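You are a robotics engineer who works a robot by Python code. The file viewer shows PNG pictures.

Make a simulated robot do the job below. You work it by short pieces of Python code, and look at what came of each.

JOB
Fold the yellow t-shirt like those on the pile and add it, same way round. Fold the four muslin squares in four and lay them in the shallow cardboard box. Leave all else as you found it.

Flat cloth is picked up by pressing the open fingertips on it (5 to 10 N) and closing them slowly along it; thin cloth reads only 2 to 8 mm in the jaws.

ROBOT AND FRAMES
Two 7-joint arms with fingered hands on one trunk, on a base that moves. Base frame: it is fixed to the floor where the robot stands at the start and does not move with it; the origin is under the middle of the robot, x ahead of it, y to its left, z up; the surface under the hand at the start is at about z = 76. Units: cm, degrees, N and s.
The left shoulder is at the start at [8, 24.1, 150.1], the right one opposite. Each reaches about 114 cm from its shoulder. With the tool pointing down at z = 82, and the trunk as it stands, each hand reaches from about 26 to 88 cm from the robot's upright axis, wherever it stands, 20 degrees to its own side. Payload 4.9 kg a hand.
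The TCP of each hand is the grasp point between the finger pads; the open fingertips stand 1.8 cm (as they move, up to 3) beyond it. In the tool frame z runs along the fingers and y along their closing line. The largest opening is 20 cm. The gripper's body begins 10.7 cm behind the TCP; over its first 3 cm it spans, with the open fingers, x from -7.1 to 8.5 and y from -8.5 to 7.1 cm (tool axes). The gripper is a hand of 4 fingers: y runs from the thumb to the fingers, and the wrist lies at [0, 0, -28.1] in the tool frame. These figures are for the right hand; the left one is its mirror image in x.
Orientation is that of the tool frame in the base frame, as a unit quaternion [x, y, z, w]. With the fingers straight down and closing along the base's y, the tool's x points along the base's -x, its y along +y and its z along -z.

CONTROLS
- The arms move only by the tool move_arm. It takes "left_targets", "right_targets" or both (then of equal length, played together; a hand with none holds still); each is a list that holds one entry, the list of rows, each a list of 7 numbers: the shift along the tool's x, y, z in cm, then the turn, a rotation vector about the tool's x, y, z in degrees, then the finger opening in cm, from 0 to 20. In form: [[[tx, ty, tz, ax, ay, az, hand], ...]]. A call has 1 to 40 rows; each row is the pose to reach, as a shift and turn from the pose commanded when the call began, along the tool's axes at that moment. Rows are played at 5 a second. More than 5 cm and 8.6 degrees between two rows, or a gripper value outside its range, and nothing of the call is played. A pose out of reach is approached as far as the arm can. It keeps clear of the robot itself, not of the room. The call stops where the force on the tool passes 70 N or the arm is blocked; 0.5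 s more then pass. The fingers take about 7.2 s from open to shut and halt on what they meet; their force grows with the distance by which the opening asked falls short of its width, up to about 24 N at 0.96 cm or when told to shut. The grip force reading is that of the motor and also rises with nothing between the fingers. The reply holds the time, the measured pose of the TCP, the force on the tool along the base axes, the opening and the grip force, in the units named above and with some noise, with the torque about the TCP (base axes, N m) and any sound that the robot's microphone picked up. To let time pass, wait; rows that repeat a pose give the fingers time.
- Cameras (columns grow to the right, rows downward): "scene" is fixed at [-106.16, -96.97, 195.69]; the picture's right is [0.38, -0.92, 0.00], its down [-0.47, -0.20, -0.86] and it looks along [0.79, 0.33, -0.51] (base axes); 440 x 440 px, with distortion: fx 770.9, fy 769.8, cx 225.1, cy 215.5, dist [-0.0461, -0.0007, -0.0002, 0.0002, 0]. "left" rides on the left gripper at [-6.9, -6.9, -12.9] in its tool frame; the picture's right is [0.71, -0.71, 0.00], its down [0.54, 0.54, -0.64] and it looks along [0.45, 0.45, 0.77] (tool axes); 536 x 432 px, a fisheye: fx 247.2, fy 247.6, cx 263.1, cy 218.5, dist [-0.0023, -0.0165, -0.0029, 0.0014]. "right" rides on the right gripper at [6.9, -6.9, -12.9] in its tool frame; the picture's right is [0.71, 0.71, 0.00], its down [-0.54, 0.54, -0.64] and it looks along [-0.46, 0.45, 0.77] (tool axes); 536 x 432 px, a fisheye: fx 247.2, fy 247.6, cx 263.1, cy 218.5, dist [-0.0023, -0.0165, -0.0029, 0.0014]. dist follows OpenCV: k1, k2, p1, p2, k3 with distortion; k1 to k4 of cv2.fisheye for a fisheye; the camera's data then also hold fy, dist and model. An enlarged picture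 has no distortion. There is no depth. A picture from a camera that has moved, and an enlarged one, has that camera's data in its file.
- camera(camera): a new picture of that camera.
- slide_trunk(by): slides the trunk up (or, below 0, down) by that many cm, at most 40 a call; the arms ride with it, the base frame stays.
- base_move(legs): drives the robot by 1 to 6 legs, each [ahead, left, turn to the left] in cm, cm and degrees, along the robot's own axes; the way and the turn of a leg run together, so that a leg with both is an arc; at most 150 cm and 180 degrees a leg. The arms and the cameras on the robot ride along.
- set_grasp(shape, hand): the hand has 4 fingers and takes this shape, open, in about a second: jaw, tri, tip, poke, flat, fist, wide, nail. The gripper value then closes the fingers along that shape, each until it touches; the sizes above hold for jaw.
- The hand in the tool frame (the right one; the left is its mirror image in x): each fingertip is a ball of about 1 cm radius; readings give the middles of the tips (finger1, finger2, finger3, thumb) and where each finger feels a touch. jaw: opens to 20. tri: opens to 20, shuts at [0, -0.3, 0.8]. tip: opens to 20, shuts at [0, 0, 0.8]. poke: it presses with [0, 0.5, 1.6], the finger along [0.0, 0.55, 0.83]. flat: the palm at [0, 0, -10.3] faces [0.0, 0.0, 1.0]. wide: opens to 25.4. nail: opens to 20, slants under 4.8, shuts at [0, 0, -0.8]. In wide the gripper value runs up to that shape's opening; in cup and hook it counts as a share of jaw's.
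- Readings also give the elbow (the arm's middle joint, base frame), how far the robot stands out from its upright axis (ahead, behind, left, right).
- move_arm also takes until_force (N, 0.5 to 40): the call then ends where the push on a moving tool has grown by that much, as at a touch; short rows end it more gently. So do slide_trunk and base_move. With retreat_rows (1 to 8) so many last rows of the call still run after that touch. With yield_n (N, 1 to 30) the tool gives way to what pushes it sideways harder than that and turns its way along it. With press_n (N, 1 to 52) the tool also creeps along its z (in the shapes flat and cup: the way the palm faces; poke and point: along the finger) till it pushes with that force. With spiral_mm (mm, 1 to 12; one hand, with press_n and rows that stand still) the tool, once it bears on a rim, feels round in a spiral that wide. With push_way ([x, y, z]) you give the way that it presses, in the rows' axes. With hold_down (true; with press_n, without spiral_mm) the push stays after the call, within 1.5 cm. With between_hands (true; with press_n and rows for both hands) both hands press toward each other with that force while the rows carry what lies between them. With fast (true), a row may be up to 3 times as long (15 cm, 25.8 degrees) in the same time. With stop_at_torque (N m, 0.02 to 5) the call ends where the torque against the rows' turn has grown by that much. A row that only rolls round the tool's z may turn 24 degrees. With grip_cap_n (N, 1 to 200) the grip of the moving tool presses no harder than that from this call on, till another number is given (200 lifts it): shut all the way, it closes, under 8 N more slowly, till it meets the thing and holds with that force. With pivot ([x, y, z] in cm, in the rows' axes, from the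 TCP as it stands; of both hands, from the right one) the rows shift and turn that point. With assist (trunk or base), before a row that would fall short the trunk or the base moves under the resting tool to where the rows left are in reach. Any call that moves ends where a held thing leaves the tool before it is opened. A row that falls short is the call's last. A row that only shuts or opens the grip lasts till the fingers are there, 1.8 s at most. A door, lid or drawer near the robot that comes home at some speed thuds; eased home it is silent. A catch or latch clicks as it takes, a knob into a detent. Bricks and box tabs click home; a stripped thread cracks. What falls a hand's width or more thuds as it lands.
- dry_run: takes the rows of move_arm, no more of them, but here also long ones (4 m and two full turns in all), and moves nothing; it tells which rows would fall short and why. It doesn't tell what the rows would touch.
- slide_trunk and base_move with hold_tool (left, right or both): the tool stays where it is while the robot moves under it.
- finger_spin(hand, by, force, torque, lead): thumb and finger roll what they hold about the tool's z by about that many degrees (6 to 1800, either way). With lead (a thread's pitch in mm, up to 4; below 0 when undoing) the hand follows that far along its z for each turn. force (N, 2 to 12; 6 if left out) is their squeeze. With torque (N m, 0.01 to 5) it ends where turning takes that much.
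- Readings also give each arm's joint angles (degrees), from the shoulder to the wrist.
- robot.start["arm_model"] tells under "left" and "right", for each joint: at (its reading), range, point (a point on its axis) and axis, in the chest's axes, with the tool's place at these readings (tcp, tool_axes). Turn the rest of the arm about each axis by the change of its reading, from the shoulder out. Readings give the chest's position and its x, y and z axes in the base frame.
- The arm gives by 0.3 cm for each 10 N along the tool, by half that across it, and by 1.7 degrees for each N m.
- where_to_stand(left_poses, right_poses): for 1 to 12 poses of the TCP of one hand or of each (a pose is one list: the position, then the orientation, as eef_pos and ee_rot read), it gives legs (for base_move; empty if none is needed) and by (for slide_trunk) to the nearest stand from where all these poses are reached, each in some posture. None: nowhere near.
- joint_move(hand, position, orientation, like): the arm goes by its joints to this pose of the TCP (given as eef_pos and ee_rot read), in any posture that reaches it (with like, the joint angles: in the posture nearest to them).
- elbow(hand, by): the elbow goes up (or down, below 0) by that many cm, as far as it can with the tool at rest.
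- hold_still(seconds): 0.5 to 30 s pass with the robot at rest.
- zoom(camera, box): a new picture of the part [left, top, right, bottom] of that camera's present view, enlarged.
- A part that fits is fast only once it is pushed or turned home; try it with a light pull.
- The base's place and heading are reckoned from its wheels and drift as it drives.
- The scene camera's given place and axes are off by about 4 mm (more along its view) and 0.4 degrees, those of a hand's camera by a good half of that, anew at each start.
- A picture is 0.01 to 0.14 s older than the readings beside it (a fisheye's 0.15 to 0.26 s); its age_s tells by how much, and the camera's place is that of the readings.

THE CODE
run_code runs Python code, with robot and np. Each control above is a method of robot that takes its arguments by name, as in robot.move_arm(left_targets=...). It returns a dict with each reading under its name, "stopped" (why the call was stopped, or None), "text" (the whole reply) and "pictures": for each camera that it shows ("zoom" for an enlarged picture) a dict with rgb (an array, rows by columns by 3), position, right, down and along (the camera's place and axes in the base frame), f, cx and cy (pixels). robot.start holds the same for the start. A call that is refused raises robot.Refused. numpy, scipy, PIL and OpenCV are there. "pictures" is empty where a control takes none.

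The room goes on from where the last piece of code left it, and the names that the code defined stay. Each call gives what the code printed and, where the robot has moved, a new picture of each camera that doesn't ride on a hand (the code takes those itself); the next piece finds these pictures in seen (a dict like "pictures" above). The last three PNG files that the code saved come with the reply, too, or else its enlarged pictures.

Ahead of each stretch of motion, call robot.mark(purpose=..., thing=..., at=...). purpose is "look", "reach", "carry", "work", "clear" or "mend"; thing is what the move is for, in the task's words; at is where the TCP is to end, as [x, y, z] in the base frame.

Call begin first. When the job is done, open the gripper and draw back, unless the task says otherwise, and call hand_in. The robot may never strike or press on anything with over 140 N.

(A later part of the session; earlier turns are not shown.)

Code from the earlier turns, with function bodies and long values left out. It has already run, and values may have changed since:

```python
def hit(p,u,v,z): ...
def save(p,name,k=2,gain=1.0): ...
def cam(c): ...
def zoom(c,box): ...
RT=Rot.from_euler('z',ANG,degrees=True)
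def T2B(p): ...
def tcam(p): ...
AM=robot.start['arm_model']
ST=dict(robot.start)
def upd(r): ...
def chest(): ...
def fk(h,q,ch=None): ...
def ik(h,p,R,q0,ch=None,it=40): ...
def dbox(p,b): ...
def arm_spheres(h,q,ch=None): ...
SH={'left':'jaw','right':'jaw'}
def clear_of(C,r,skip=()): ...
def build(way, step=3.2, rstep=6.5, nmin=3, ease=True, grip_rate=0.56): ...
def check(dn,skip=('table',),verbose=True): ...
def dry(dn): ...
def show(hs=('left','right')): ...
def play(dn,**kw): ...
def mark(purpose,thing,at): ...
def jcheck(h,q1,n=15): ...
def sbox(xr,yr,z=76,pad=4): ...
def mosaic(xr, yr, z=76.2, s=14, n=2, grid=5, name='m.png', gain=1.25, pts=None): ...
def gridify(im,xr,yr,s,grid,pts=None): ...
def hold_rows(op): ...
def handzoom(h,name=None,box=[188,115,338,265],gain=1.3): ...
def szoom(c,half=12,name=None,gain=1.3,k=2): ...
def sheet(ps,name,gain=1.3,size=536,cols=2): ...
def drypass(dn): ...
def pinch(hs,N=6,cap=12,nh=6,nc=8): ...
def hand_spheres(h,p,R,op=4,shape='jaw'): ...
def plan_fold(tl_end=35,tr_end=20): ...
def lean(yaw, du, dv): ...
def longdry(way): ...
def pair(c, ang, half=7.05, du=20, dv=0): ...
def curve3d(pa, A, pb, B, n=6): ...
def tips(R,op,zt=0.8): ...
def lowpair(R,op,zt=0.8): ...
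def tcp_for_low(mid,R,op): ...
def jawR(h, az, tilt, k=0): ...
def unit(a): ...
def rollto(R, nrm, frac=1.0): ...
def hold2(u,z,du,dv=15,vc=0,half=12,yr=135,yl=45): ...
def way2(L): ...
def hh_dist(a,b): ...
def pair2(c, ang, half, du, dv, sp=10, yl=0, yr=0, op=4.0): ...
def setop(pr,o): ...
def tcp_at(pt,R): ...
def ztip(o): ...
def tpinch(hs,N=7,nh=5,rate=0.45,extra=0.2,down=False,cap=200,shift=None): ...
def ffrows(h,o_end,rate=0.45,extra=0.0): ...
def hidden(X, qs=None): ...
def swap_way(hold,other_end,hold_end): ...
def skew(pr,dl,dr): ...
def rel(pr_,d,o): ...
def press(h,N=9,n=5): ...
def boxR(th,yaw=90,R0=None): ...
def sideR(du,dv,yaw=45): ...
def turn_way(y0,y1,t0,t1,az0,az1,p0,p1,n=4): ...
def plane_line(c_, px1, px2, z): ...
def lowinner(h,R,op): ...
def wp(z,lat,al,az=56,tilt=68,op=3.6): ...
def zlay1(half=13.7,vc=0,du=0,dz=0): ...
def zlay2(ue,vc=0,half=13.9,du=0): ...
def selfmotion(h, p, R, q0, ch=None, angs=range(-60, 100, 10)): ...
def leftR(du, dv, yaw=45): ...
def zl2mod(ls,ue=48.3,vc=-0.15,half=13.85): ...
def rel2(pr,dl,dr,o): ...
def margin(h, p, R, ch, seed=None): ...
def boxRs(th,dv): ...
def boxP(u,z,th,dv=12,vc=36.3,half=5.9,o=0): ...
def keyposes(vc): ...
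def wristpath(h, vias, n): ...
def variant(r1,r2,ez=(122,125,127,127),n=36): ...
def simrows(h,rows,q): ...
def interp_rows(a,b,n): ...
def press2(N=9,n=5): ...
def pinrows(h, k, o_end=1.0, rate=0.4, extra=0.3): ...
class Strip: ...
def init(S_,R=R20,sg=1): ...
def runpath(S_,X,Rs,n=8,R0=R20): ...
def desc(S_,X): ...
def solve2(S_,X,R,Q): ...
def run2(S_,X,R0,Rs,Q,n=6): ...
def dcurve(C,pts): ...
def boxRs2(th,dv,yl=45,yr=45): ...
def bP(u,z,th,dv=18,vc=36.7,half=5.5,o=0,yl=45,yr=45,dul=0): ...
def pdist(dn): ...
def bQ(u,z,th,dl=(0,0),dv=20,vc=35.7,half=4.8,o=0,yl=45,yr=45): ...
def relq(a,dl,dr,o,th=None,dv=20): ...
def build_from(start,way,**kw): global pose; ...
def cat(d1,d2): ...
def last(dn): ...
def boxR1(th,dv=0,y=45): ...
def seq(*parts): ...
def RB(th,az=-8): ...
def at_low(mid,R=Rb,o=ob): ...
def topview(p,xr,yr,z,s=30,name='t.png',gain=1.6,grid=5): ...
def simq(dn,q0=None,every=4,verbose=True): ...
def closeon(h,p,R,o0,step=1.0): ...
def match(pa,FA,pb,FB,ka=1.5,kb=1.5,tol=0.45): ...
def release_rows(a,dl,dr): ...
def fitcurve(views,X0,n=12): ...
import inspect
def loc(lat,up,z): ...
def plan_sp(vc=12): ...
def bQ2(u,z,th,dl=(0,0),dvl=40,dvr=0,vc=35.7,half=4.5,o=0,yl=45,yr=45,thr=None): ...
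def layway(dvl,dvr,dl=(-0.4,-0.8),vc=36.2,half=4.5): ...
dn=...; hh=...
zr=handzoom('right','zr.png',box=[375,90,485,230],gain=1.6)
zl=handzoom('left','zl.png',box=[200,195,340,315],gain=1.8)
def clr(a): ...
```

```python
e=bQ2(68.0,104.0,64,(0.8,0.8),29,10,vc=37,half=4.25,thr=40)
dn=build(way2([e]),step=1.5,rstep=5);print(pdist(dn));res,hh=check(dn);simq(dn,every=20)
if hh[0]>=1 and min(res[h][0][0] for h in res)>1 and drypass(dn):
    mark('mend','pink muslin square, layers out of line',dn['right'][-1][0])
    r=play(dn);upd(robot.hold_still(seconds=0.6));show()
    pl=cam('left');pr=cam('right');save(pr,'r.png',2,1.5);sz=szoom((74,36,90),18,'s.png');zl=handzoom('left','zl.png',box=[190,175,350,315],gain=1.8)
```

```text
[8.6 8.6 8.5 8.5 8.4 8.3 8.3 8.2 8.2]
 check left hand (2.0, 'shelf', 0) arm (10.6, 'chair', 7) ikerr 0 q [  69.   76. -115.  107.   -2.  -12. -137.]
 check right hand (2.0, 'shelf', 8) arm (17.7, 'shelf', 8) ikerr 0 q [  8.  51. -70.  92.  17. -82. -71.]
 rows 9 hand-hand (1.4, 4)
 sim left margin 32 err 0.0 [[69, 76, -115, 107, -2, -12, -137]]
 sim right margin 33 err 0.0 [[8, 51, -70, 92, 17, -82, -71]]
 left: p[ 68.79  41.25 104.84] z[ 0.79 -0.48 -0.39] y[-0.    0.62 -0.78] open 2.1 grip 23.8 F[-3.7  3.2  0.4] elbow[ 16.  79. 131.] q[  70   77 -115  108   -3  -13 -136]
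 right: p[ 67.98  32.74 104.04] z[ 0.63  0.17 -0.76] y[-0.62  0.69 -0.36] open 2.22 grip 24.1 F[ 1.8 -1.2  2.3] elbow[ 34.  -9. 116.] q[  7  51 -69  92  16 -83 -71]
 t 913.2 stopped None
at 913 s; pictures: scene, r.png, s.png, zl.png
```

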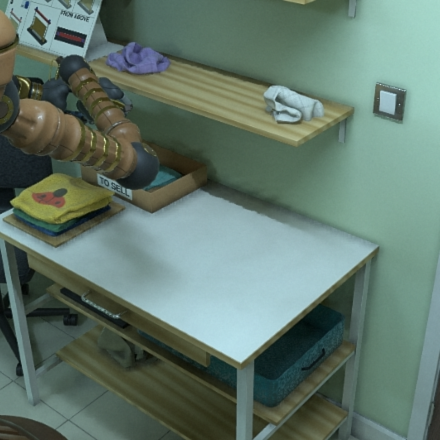

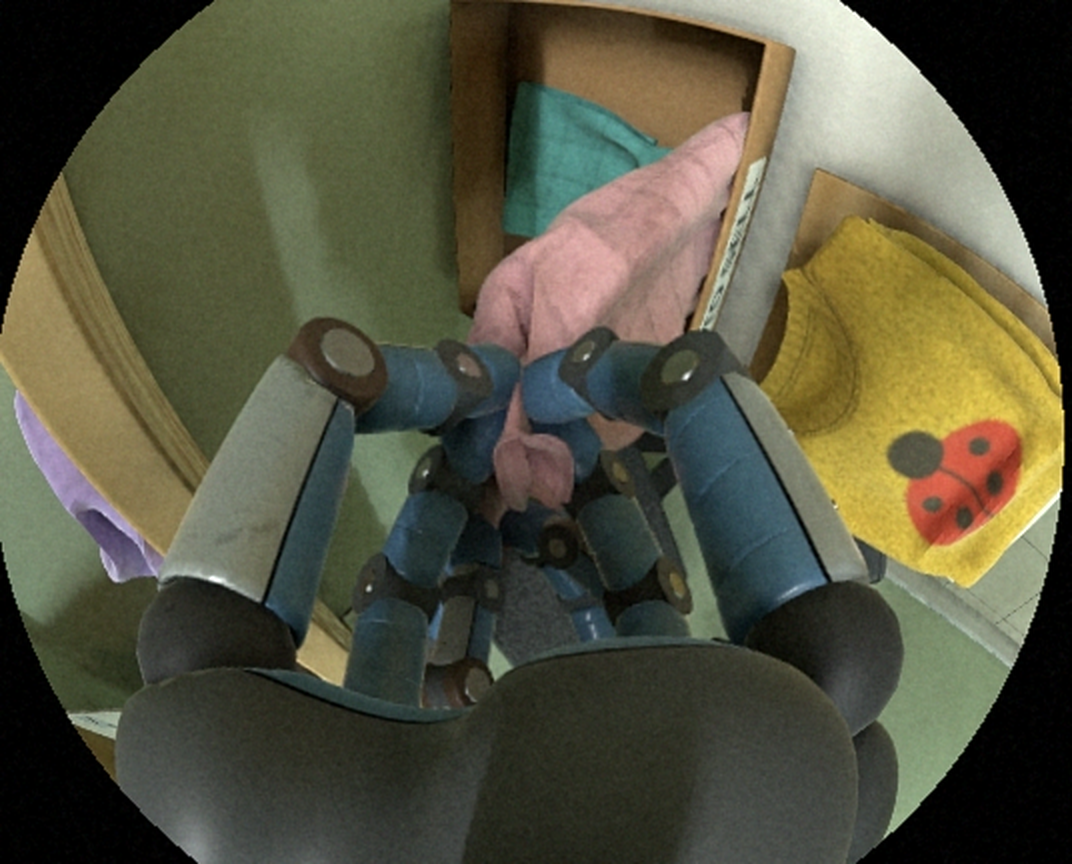

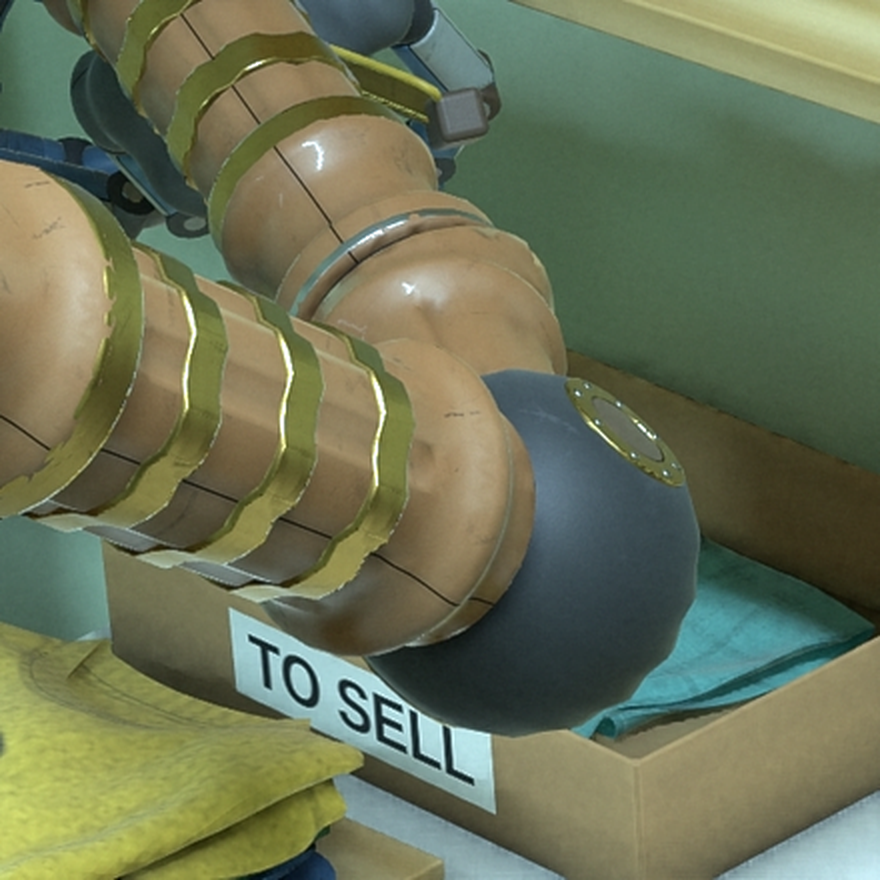

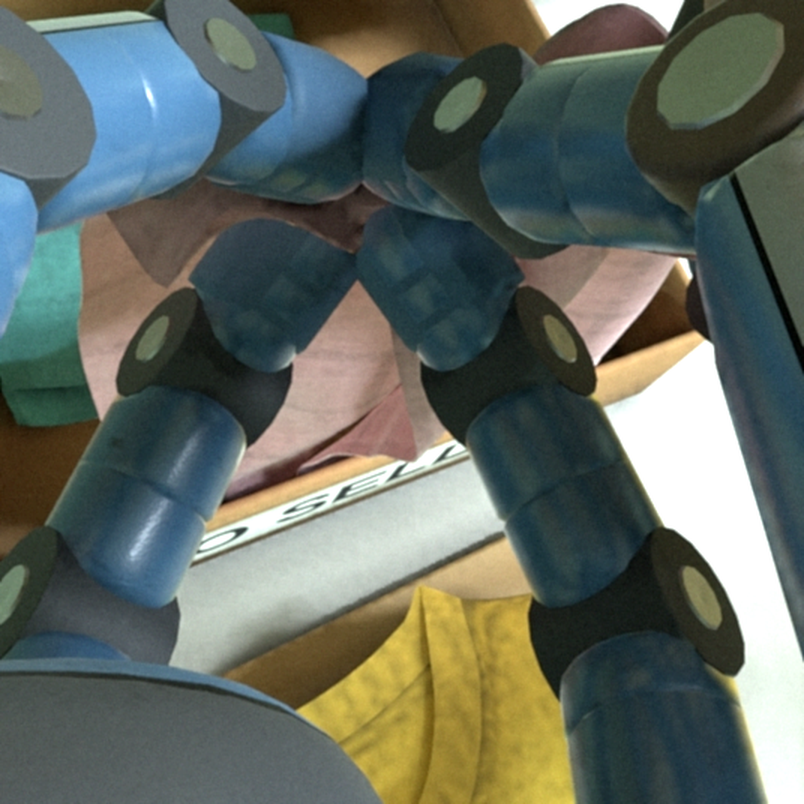

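```python
W=[(70,101.8,68,42,(0.8,0.6),28,11),(72.5,99.2,71,43,(0.6,0.5),27,12),(76,96.5,74,47,(0.4,0.3),26,13),(81,95,74,56,(0.2,0.2),25,14),(86.5,94.6,72,68,(0,0.2),24,14)]
L=[bQ2(u,z,thl,dl,dvl,dvr,vc=37.2,half=4.3+0.025*i,thr=thr) for i,(u,z,thl,thr,dl,dvl,dvr) in enumerate(W)]
dn=build(way2(L),step=2.0,rstep=5);print(pdist(dn));res,hh=check(dn);simq(dn,every=20)
if hh[0]>=1 and min(res[h][0][0] for h in res)>1.2 and drypass(dn):
    mark('carry','pink muslin square into the cardboard box',dn['right'][-1][0])
    r=play(dn);upd(robot.hold_still(seconds=0.5));show()
    pl=cam('left');pr=cam('right');save(pl,'l.png',2,1.6);sz=szoom((82,36,85),18,'s.png');PR=tcam(pr);topview(PR,(68,96),(20,52),77.8,s=26,name='t.png',gain=1.9)
```

```text
[8.3 8.3 8.3 8.3 8.3 8.3 8.3 8.3 8.4 8.4 8.4 8.4 8.4]
 check left hand (2.0, 'shelf', 4) arm (1.7, 'chair', 11) ikerr 0 q [  49.   55.  -94.   65.  -17.    2. -143.]
 check right hand (1.6, 'shelf', 3) arm (7.3, 'shelf', 9) ikerr 0 q [ -3.  50. -67.  50. -22. -34. -52.]
 rows 13 hand-hand (1.4, 12)
 sim left margin 27 err 0.0 [[49, 55, -94, 65, -17, 2, -143]]
 sim right margin 35 err 0.0 [[-3, 50, -67, 50, -22, -34, -52]]
 left: p[86.55 41.52 94.75] z[ 0.87 -0.41 -0.28] y[ 0.06  0.64 -0.76] open 2.1 grip 23.6 F[-3.1  3.2  3. ] elbow[ 24.  64. 117.] q[  49   54  -94   66  -20    2 -140]
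 right: p[86.53 32.8  94.54] z[ 0.9   0.24 -0.36] y[-0.42  0.69 -0.59] open 2.22 grip 23.9 F[ 2.9 -2.4  2.2] elbow[ 33.  -3. 115.] q[ -3  50 -68  51 -22 -35 -51]
 t 916.9 stopped None
at 917 s; pictures: scene, l.png, s.png, t.png
```

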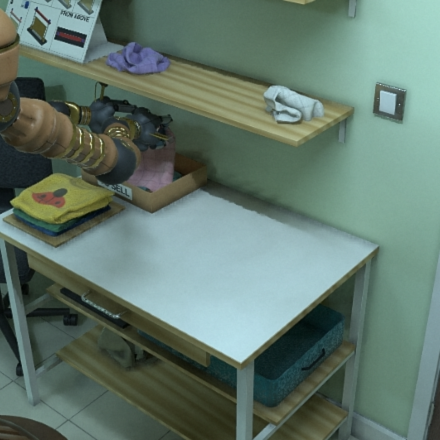

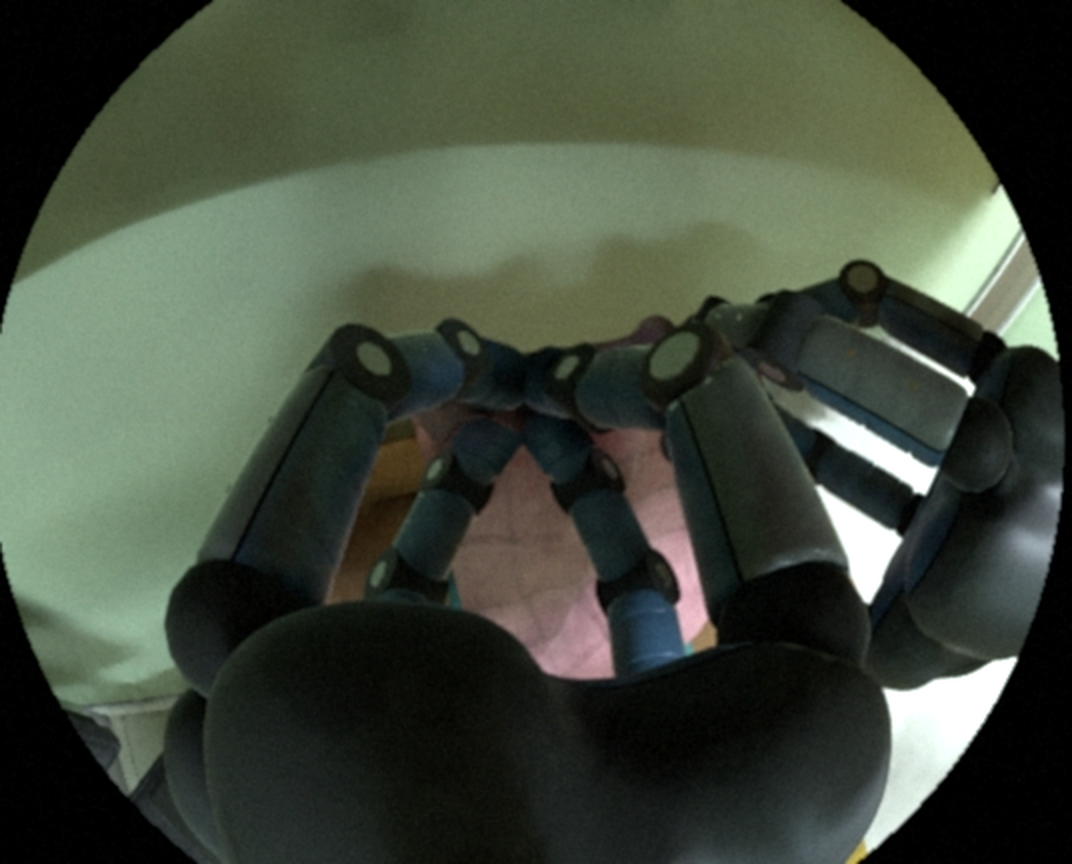

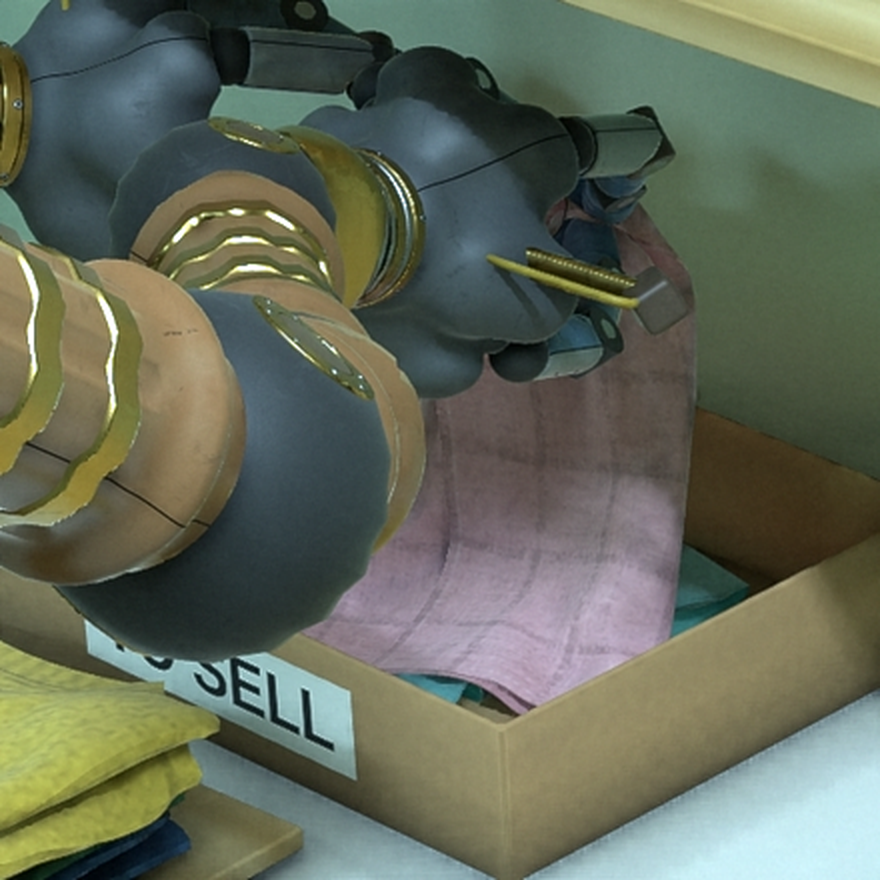

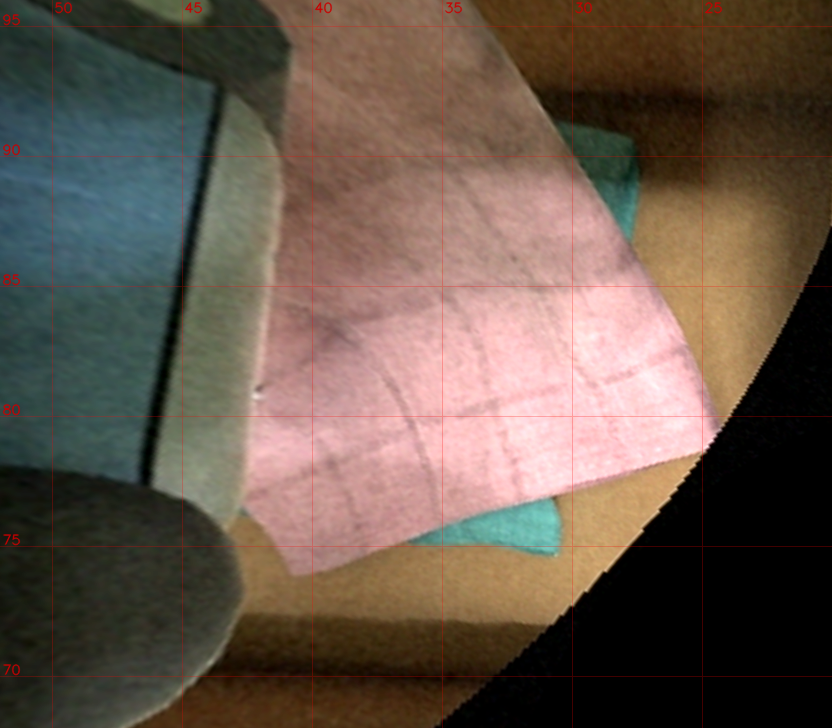

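```python
zr=handzoom('right','zr.png',box=[420,150,510,290],gain=1.5)
sz=szoom((79,33,79),9,'s.png',gain=1.2)
zl=handzoom('left','zl.png',box=[215,230,365,345],gain=1.8)
```

```text
at 917 s; pictures: zr.png, s.png, zl.png
```

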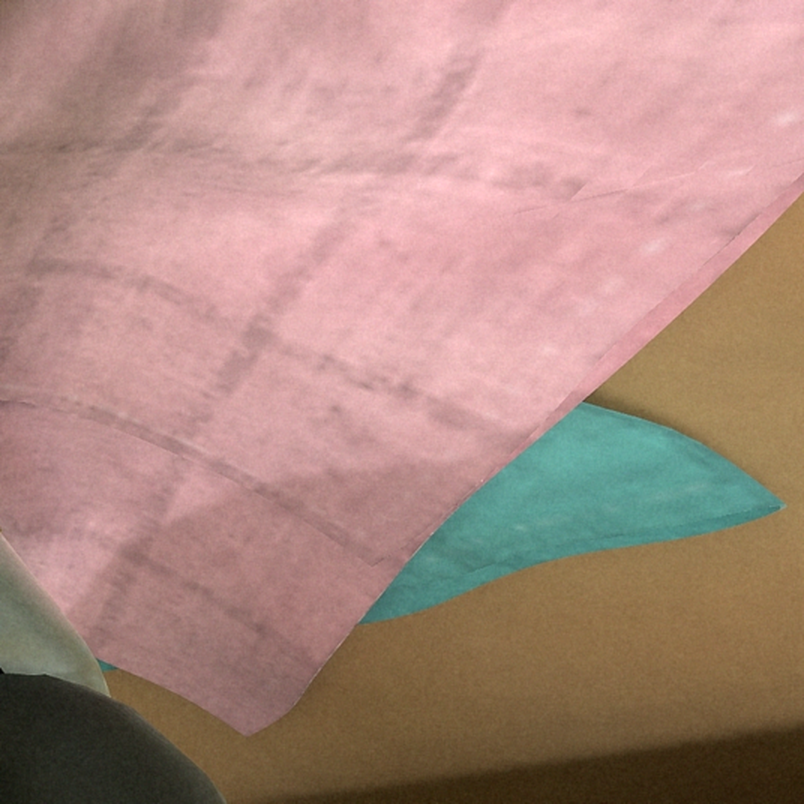

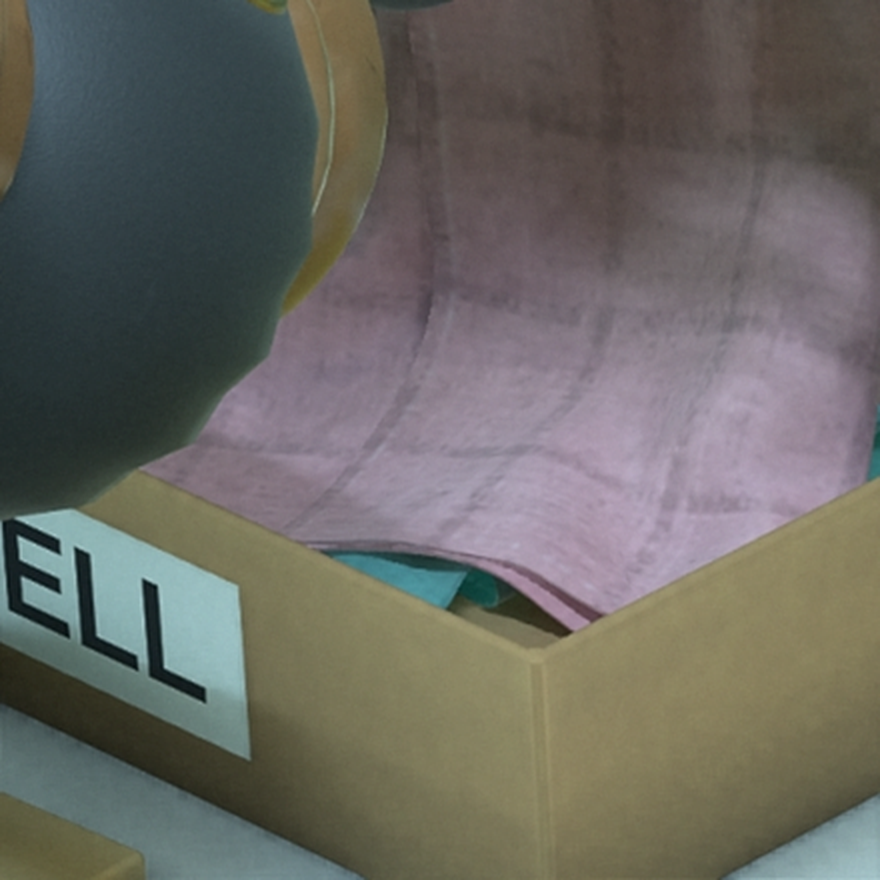

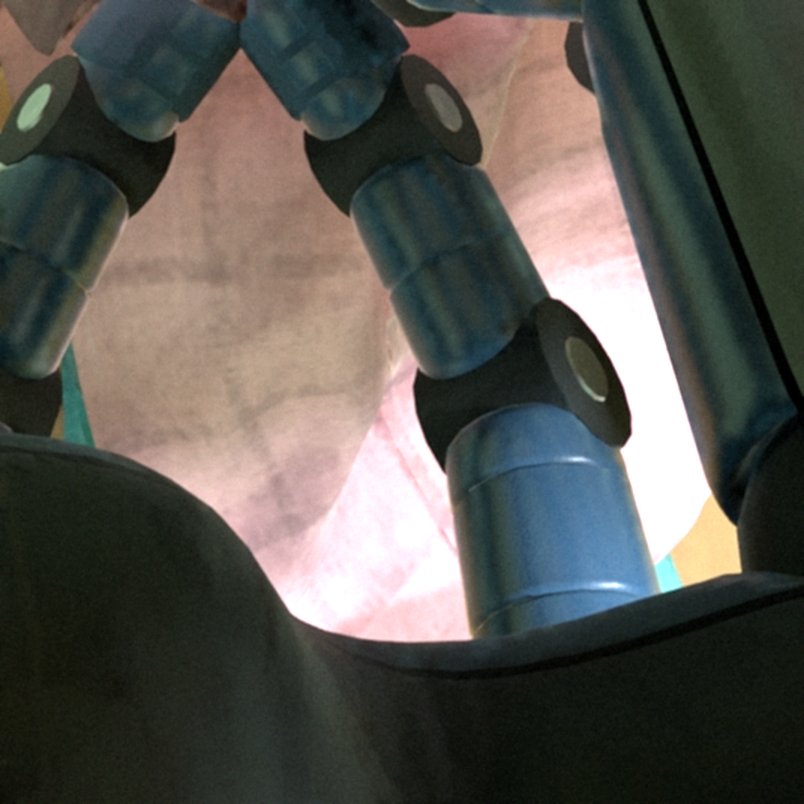

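```python
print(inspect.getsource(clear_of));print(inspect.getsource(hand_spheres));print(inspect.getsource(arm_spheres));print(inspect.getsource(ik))
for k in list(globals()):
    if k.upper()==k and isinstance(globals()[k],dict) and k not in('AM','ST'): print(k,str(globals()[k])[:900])
print({k:v for k,v in ST.items() if 'stand' in k or 'chest' in k or 'base' in k or 'trunk' in k or 'out' in k})
z=zoom('scene',[0,210,260,440]);save(z,'s.png',2,1.4);SZ=tcam(z)
```

```text
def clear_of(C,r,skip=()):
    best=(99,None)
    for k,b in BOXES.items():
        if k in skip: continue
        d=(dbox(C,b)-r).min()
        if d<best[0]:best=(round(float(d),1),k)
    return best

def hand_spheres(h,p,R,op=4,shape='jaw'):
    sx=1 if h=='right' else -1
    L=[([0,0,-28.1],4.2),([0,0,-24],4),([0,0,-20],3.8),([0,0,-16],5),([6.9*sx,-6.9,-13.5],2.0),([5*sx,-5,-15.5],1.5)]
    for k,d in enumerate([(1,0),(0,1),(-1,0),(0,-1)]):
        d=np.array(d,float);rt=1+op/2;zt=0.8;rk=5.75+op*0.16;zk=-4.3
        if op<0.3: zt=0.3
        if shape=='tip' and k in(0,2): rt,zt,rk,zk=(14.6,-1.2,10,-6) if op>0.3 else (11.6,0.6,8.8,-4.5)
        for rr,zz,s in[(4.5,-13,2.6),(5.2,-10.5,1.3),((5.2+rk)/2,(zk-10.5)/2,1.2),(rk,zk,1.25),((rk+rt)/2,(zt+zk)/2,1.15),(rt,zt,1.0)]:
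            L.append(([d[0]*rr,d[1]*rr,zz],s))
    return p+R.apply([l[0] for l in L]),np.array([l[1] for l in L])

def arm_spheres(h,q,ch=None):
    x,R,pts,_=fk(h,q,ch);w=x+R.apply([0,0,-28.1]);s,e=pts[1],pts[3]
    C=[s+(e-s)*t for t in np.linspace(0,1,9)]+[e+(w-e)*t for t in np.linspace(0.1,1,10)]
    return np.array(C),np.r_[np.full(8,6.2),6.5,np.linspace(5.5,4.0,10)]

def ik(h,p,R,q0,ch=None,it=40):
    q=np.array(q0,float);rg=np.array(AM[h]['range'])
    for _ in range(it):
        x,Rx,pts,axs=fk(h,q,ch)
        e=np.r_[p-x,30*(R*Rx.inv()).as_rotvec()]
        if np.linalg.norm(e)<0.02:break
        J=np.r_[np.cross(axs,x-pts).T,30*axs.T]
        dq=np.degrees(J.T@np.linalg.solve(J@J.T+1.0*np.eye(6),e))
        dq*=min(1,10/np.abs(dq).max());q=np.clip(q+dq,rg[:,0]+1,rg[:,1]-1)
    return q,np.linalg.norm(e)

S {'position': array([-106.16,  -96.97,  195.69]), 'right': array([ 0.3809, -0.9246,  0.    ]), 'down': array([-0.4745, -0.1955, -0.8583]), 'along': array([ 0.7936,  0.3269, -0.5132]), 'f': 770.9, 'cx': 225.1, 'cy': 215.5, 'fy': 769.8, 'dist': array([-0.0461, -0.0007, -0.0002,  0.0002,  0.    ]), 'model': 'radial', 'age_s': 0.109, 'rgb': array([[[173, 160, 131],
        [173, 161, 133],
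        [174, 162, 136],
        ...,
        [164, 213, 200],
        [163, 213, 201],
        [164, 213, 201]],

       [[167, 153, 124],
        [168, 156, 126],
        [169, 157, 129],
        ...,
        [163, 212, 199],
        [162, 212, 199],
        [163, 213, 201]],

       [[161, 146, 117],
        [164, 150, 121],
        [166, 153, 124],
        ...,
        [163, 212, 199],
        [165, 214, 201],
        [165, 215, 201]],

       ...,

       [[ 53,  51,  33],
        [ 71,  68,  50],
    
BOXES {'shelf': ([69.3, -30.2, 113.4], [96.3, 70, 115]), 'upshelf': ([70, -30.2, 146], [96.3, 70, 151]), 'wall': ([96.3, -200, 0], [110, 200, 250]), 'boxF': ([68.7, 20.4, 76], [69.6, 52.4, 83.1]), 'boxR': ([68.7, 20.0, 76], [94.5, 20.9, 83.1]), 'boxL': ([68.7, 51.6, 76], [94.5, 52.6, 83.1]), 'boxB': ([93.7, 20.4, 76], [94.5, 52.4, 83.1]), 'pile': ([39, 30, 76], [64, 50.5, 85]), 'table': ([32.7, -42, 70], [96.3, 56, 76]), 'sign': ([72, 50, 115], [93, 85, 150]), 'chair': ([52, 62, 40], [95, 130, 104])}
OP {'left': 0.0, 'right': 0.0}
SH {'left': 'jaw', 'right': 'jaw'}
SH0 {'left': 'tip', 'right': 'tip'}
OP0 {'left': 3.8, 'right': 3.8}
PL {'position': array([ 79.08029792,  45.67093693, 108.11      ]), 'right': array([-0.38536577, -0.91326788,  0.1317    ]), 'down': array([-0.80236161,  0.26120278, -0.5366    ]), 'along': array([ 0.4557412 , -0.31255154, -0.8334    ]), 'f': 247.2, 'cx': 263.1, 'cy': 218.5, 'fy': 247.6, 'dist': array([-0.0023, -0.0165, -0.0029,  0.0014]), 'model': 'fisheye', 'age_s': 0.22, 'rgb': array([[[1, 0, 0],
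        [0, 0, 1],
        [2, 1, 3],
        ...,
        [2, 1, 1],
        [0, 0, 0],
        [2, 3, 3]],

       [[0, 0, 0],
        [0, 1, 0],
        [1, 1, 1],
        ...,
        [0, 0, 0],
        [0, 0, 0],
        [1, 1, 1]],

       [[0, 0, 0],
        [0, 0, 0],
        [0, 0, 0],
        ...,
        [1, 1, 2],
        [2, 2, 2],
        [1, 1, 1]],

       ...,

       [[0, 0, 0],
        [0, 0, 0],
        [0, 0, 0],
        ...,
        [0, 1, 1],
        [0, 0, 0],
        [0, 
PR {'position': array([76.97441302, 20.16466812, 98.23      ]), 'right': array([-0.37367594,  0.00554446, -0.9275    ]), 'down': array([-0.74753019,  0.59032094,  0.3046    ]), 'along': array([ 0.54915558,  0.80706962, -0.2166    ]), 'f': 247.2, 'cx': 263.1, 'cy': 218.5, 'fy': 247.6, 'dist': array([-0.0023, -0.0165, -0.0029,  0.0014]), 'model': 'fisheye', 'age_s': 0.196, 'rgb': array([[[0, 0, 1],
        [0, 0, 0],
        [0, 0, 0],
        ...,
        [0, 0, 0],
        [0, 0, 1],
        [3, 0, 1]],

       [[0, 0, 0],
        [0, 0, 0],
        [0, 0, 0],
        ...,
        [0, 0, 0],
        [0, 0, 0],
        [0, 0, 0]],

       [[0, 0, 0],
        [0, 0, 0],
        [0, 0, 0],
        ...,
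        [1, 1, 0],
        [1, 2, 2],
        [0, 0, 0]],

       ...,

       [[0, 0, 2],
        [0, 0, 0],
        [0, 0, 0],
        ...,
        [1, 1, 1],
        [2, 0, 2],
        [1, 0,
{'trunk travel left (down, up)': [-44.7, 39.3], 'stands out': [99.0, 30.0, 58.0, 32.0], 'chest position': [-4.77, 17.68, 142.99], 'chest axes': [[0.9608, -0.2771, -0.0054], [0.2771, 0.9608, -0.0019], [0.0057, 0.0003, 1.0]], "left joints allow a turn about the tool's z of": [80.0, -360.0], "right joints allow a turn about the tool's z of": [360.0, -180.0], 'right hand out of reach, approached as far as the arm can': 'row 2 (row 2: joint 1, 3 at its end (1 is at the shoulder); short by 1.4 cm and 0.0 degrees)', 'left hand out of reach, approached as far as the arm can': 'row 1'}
at 917 s; pictures: s.png
```

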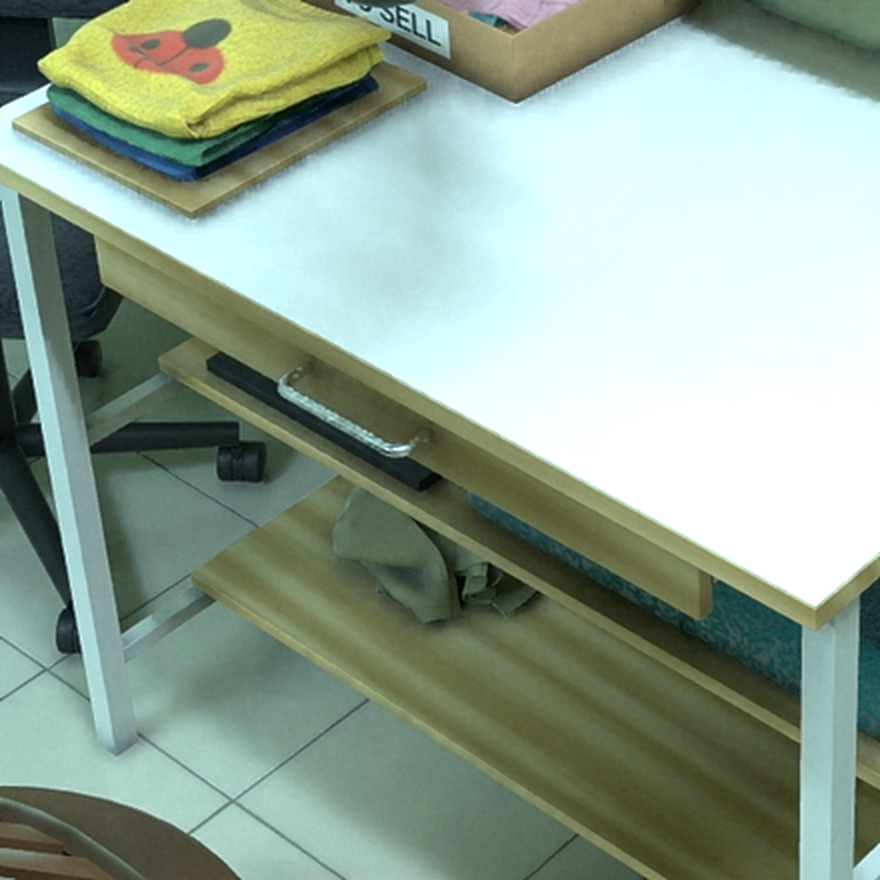

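```python
for (u,v) in [(280/2,385/2),(405/2,452/2),(310/2,362/2),(425/2,435/2)]:
    print([hit(SZ,u,v,z).round(1).tolist() for z in (69,70.5)])
print(hit(SZ,815/2,607/2,76),hit(SZ,440/2,400/2,76),hit(SZ,2,165/2,76))
qR0=np.array([70,44,-93,139,21,-70,-90.]);qL0=np.array([38,75,-106,132,10,-74,-131.])
def trypath(h,q0,way,n=25):
    p0,R0,_,_=fk(h,q0);st={h:(p0,R0,0)}
    dn=build_from(st,{h:way});q=np.array(q0,float);rg=np.array(AM[h]['range']);mm=99;em=0
    for (p_,R_,o_) in dn[h]:
        q,e=ik(h,p_,R_,q);mm=min(mm,np.minimum(q-rg[:,0],rg[:,1]-q).min());em=max(em,e)
    x,R_,P_,_=fk(h,q)
    return np.round(q).astype(int).tolist(),round(mm),round(em,1),P_[3].round(0).tolist()
for v in (-12,-22):
  for az in (0,20,40):
    for k in (0,-1):
      print('R',v,az,k,trypath('right',qR0,[((38,v,90),jawR('right',az,45,k),0),((30,v,76.5),jawR('right',az,58,k),0)]))
for v in (-10,20):
  for az in (-20,-45):
    for k in (0,-1):
      print('L',v,az,k,trypath('left',qL0,[((38,v,90),jawR('left',az,45,k),0),((30,v,76.5),jawR('left',az,58,k),0)]))
```

```text
[[32.4, 12.9, 69.0], [31.2, 11.3, 70.5]]
[[32.6, -1.2, 69.0], [31.4, -2.6, 70.5]]
[[36.1, 13.3, 69.0], [34.8, 11.7, 70.5]]
[[35.1, -0.9, 69.0], [33.8, -2.3, 70.5]]
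[ 32.26564731 -41.84352285  76.        ] [32.81583938 -5.46613707 76.        ] [33.05383788 47.91926078 76.        ]
R -12 0 0 ([106, 61, -146, 124, -62, -55, -32], 1, np.float64(31.8), [-10.0, -45.0, 118.0])
R -12 0 -1 ([106, 61, -146, 124, -62, -55, -122], 1, np.float64(31.8), [-10.0, -45.0, 118.0])
R -12 20 0 ([106, 63, -146, 118, -68, -27, -31], 1, np.float64(22.2), [-10.0, -46.0, 120.0])
R -12 20 -1 ([106, 63, -146, 118, -68, -27, -121], 1, np.float64(22.2), [-10.0, -46.0, 120.0])
R -12 40 0 ([106, 64, -146, 110, 29, 6, -135], 1, np.float64(10.8), [-10.0, -46.0, 120.0])
R -12 40 -1 ([106, 61, -146, 110, -27, 6, -171], 1, np.float64(9.0), [-10.0, -45.0, 119.0])
R -22 0 0 ([106, 66, -146, 118, -64, -42, -24], 1, np.float64(24.0), [-10.0, -47.0, 122.0])
R -22 0 -1 ([106, 66, -146, 118, -64, -42, -114], 1, np.float64(24.0), [-10.0, -47.0, 122.0])
R -22 20 0 ([106, 68, -146, 111, -90, -19, -4], 1, np.float64(16.2), [-11.0, -47.0, 123.0])
R -22 20 -1 ([106, 68, -146, 111, -90, -19, -94], 1, np.float64(16.2), [-11.0, -47.0, 123.0])
R -22 40 0 ([106, 69, -146, 102, 4, 17, -105], 1, np.float64(6.8), [-11.0, -48.0, 124.0])
R -22 40 -1 ([106, 65, -146, 102, -23, 18, -171], 1, np.float64(6.5), [-10.0, -46.0, 121.0])
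L -10 -20 0 ([11, 18, -109, 89, -41, -75, -47], 16, np.float64(0.0), [11.0, 39.0, 100.0])
L -10 -20 -1 ([-12, 45, -121, 89, -15, -90, -109], 16, np.float64(0.0), [26.0, 30.0, 110.0])
L -10 -45 0 ([39, 23, -129, 97, -35, -48, -66], 16, np.float64(0.0), [12.0, 47.0, 101.0])
L -10 -45 -1 ([6, 47, -131, 97, -27, -65, -123], 16, np.float64(0.0), [29.0, 40.0, 110.0])
L 20 -20 0 ([57, 50, -146, 117, -46, -76, -29], 1, np.float64(19.4), [17.0, 66.0, 111.0])
L 20 -20 -1 ([56, 50, -146, 117, -46, -77, -119], 1, np.float64(19.3), [17.0, 66.0, 111.0])
L 20 -45 0 ([99, 49, -146, 118, -35, -21, -77], 1, np.float64(21.2), [-5.0, 72.0, 111.0])
L 20 -45 -1 ([94, 51, -146, 117, -41, -23, -158], 1, np.float64(20.3), [-2.0, 73.0, 112.0])
at 917 s; pictures: none, as the robot has not moved
```

```python
def bp(p,R): return [float(x) for x in T2B(p)]+[float(x) for x in (RT*R).as_quat()]
def wts(Lp,Rp_):
    kw={}
    if Lp: kw['left_poses']=[bp(p,R) for p,R in Lp]
    if Rp_: kw['right_poses']=[bp(p,R) for p,R in Rp_]
    r=robot.where_to_stand(**kw);return r['text'][:400]
a=bQ(32.5,79.5,45,vc=-11,half=4.4);b=bQ(31,103,5,vc=-11,half=4.4);c=bQ(47,90,38,vc=-11,half=4.4)
print(wts([(x[0][0],x[0][1]) for x in (a,b,c)],[(x[1][0],x[1][1]) for x in (a,b,c)]))
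print(wts([(np.array([30,-10,76.5]),jawR('left',-20,58,-1))],None))
```

```text
legs: [[7.5, -7.5, 0.0]]
by: 10.0
legs: []
by: 0.0
at 917 s; pictures: scene
```

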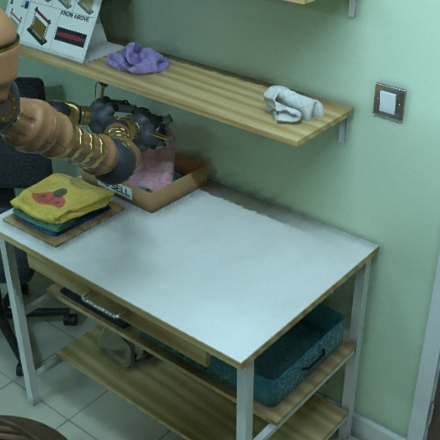

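```python
c0,C0=chest();print(c0,C0.round(2))
def simway(L,q0,ch=None):
    st={}
    for h in ('left','right'):
        p0,R0,_,_=fk(h,q0[h],ch);st[h]=(p0,R0,0)
    dn=build_from(st,way2(L),step=4,rstep=8);out={}
    for h in dn:
        q=np.array(q0[h],float);rg=np.array(AM[h]['range']);mm=(99,0);em=0
        for (p_,R_,o_) in dn[h]:
            q,e=ik(h,p_,R_,q,ch);m=np.minimum(q-rg[:,0],rg[:,1]-q);em=max(em,e)
            if m.min()<mm[0]: mm=(round(m.min()),int(m.argmin())+1)
        out[h]=(np.round(q).astype(int).tolist(),mm,round(float(em),1))
    return out
q0={'left':qL0,'right':qR0}
for back,up in [(0,0),(0,10),(8,0),(14,0)]:
  ch=(c0+np.array([-back,0,up]),C0)
  for vc in (0,8,15):
    L=[bQ(48,112,30,vc=vc,half=4.4),bQ(33,103,10,vc=vc,half=4.4),bQ(47,90,40,vc=vc,half=4.4),bQ(33,79.5,45,vc=vc,half=4.4)]
    print(back,up,vc,simway(L,q0,ch))
```

```text
[ -9.54045866  15.63057736 142.99      ] [[ 1.   -0.    0.01]
 [ 0.    1.    0.  ]
 [-0.01 -0.    1.  ]]
0 0 0 {'left': ([29, 46, -135, 113, -18, -77, -113], (12, 3), 0.0), 'right': ([106, 58, -146, 125, -16, -30, -65], (1, 4), 11.8)}
0 0 8 {'left': ([47, 48, -145, 119, -24, -71, -117], (2, 3), 0.0), 'right': ([96, 53, -146, 126, -25, -43, -54], (1, 4), 14.9)}
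0 0 15 {'left': ([62, 52, -146, 123, -28, -63, -121], (1, 3), 7.0), 'right': ([71, 52, -146, 123, -29, -58, -35], (1, 3), 9.7)}
0 10 0 {'left': ([32, 38, -138, 98, -26, -66, -110], (9, 3), 0.0), 'right': ([106, 51, -146, 110, -28, -22, -56], (1, 1), 15.8)}
0 10 8 {'left': ([49, 41, -146, 103, -31, -61, -112], (1, 3), 2.0), 'right': ([103, 47, -146, 111, -33, -32, -51], (1, 3), 20.8)}
0 10 15 {'left': ([65, 45, -146, 107, -35, -53, -116], (1, 3), 11.3), 'right': ([73, 45, -146, 108, -37, -49, -29], (1, 3), 14.1)}
8 0 0 {'left': ([32, 47, -128, 108, -14, -68, -119], (17, 4), 0.0), 'right': ([106, 49, -144, 118, 6, -31, -88], (1, 1), 0.0)}
8 0 8 {'left': ([48, 48, -136, 114, -17, -62, -124], (11, 3), 0.0), 'right': ([104, 41, -146, 119, -3, -39, -83], (1, 3), 1.1)}
8 0 15 {'left': ([63, 50, -141, 117, -19, -55, -130], (6, 3), 0.0), 'right': ([94, 37, -146, 117, -11, -45, -73], (1, 3), 0.3)}
14 0 0 {'left': ([31, 47, -123, 103, -10, -62, -123], (18, 4), 0.0), 'right': ([106, 40, -135, 113, 19, -34, -105], (1, 1), 0.0)}
14 0 8 {'left': ([46, 48, -129, 108, -12, -56, -128], (18, 3), 0.0), 'right': ([100, 35, -138, 113, 7, -39, -94], (7, 1), 0.0)}
14 0 15 {'left': ([60, 50, -133, 112, -12, -50, -135], (14, 3), 0.0), 'right': ([91, 32, -136, 112, -3, -44, -83], (11, 3), 0.0)}
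at 917 s; pictures: none, as the robot has not moved
```

```python
W=[(82,95,74,70,37.2),(77,96.3,77,70,37.2),(72,99.8,75,66,37.2),(68.5,104.6,70,60,37),(63.5,111,62,55,36),(58,116,52,48,31),(53,116,34,34,17),(50,112,14,14,6)]
L=[bQ2(u,z,thl,(0,0.3),22 if i<5 else 20,16 if i<5 else 20,vc=v,half=4.45,thr=thr) for i,(u,z,thl,thr,v) in enumerate(W)]
dn=build(way2(L),step=2.8,rstep=5.5);print(pdist(dn));res,hh=check(dn);qs=simq(dn,every=8)
print([hidden((51,6+dv_,z_),qs) for dv_ in (-8,0,8) for z_ in (85,100)])
```

```text
[8.4 8.5 8.5 8.5 8.5 8.5 8.5 8.5 8.5 8.5 8.5 8.5 8.5 8.5 8.5 8.5 8.5 8.5
 8.5 8.5 8.5 8.5 8.5 8.5 8.5 8.5]
 check left hand (2.5, 'shelf', 8) arm (2.0, 'chair', 0) ikerr 0 q [  30.  103. -106.  120.   78.  -50. -132.]
 check right hand (2.2, 'shelf', 9) arm (9.0, 'shelf', 0) ikerr 0 q [  47.   37.  -57.  127.   54. -114.  -90.]
 rows 26 hand-hand (1.4, 0)
 sim left margin 11 err 0.0 [[73, 65, -113, 108, -13, -20, -141], [64, 99, -109, 136, 27, -44, -130], [34, 105, -106, 124, 72, -50, -129], [30, 103, -106, 120, 78, -50, -132]]
 sim right margin 1 err 0.0 [[15, 40, -75, 96, -10, -63, -71], [24, 41, -68, 125, 17, -92, -80], [44, 37, -57, 129, 50, -112, -88], [47, 37, -57, 127, 54, -114, -90]]
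[-2.8, -2.3, -4.1, -2.8, -3.9, 1.2]
at 917 s; pictures: none, as the robot has not moved
```

```python
W=[(82,95,74,70,37.2),(77,96.3,77,70,37.2),(72,99.8,75,66,37.2),(68.5,104.6,70,60,37),(63.5,111,62,55,36),(58,116,52,50,31),(53.5,115.5,38,38,16),(52,109,18,18,3)]
L=[bQ2(u,z,thl,(0,0.3),22 if i<5 else 20,16 if i<5 else 20,vc=v,half=4.45,thr=thr) for i,(u,z,thl,thr,v) in enumerate(W)]
dn=build(way2(L),step=2.8,rstep=5.5);print(pdist(dn)[-1]);res,hh=check(dn);qs=simq(dn,every=8)
print([hidden((53,3+dv_,z_),qs) for dv_ in (-8,0,8) for z_ in (83,98)]);print(dry(dn)[:500])
```

```text
8.5
 check left hand (2.4, 'shelf', 8) arm (2.0, 'chair', 0) ikerr 0 q [  26.   97. -106.  117.   67.  -54. -129.]
 check right hand (2.2, 'shelf', 8) arm (9.0, 'shelf', 0) ikerr 0 q [  54.   35.  -62.  126.   50. -108.  -98.]
 rows 27 hand-hand (1.4, 0)
 sim left margin 10 err 0.0 [[73, 65, -113, 108, -13, -21, -141], [64, 98, -109, 136, 26, -44, -130], [33, 100, -105, 125, 59, -55, -125], [26, 97, -106, 117, 67, -54, -129]]
 sim right margin 7 err 0.0 [[15, 40, -75, 96, -9, -63, -71], [26, 40, -70, 126, 14, -91, -81], [50, 35, -63, 131, 45, -105, -93], [54, 35, -62, 126, 50, -108, -98]]
[1.6, 0.8, -2.7, -3.9, -2.8, -1.0]
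every row is in reach
left fingertips at the last pose, as now bent (base frame): [[53.1, -7.2, 109.2], [51.3, -6.6, 108.5], [50.9, -7.9, 109.0], [52.5, -8.4, 109.6]]
right fingertips at the last pose, as now bent (base frame): [[48.7, -16.3, 108.5], [48.9, -14.9, 108.8], [50.5, -15.7, 109.3], [50.3, -17.0, 108.7]]
at 917 s; pictures: scene
```

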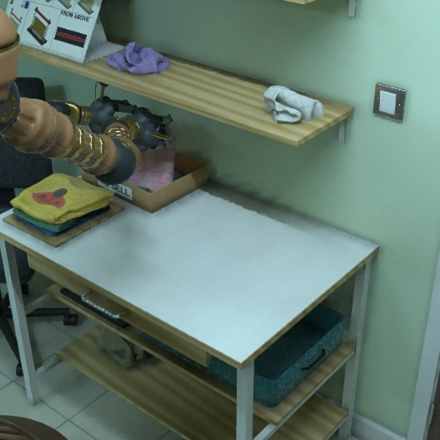

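```python
mark('mend','pink muslin square, layers out of line',dn['right'][-1][0])
r=play(dn);upd(robot.hold_still(seconds=0.6));show()
pl=cam('left');pr=cam('right');save(pl,'l.png',2,1.3);save(pr,'r.png',2,1.3);sz=szoom((53,3,95),19,'s.png')
```

```text
left: p[ 51.87   7.38 109.41] z[ 0.29 -0.34 -0.89] y[-0.6   0.67 -0.45] open 2.1 grip 23.6 F[-2.2 -0.5  0.7] elbow[ 39.  57. 146.] q[  28   96 -105  118   67  -55 -129]
 right: p[ 51.94  -1.65 109.04] z[ 0.29  0.34 -0.89] y[-0.75  0.66  0.01] open 2.22 grip 24.0 F[2.1 0.9 1.3] elbow[ 17. -34. 111.] q[  60   44  -72  126   56 -100  -91]
 t 923.6 stopped None
at 924 s; pictures: scene, l.png, r.png, s.png
```

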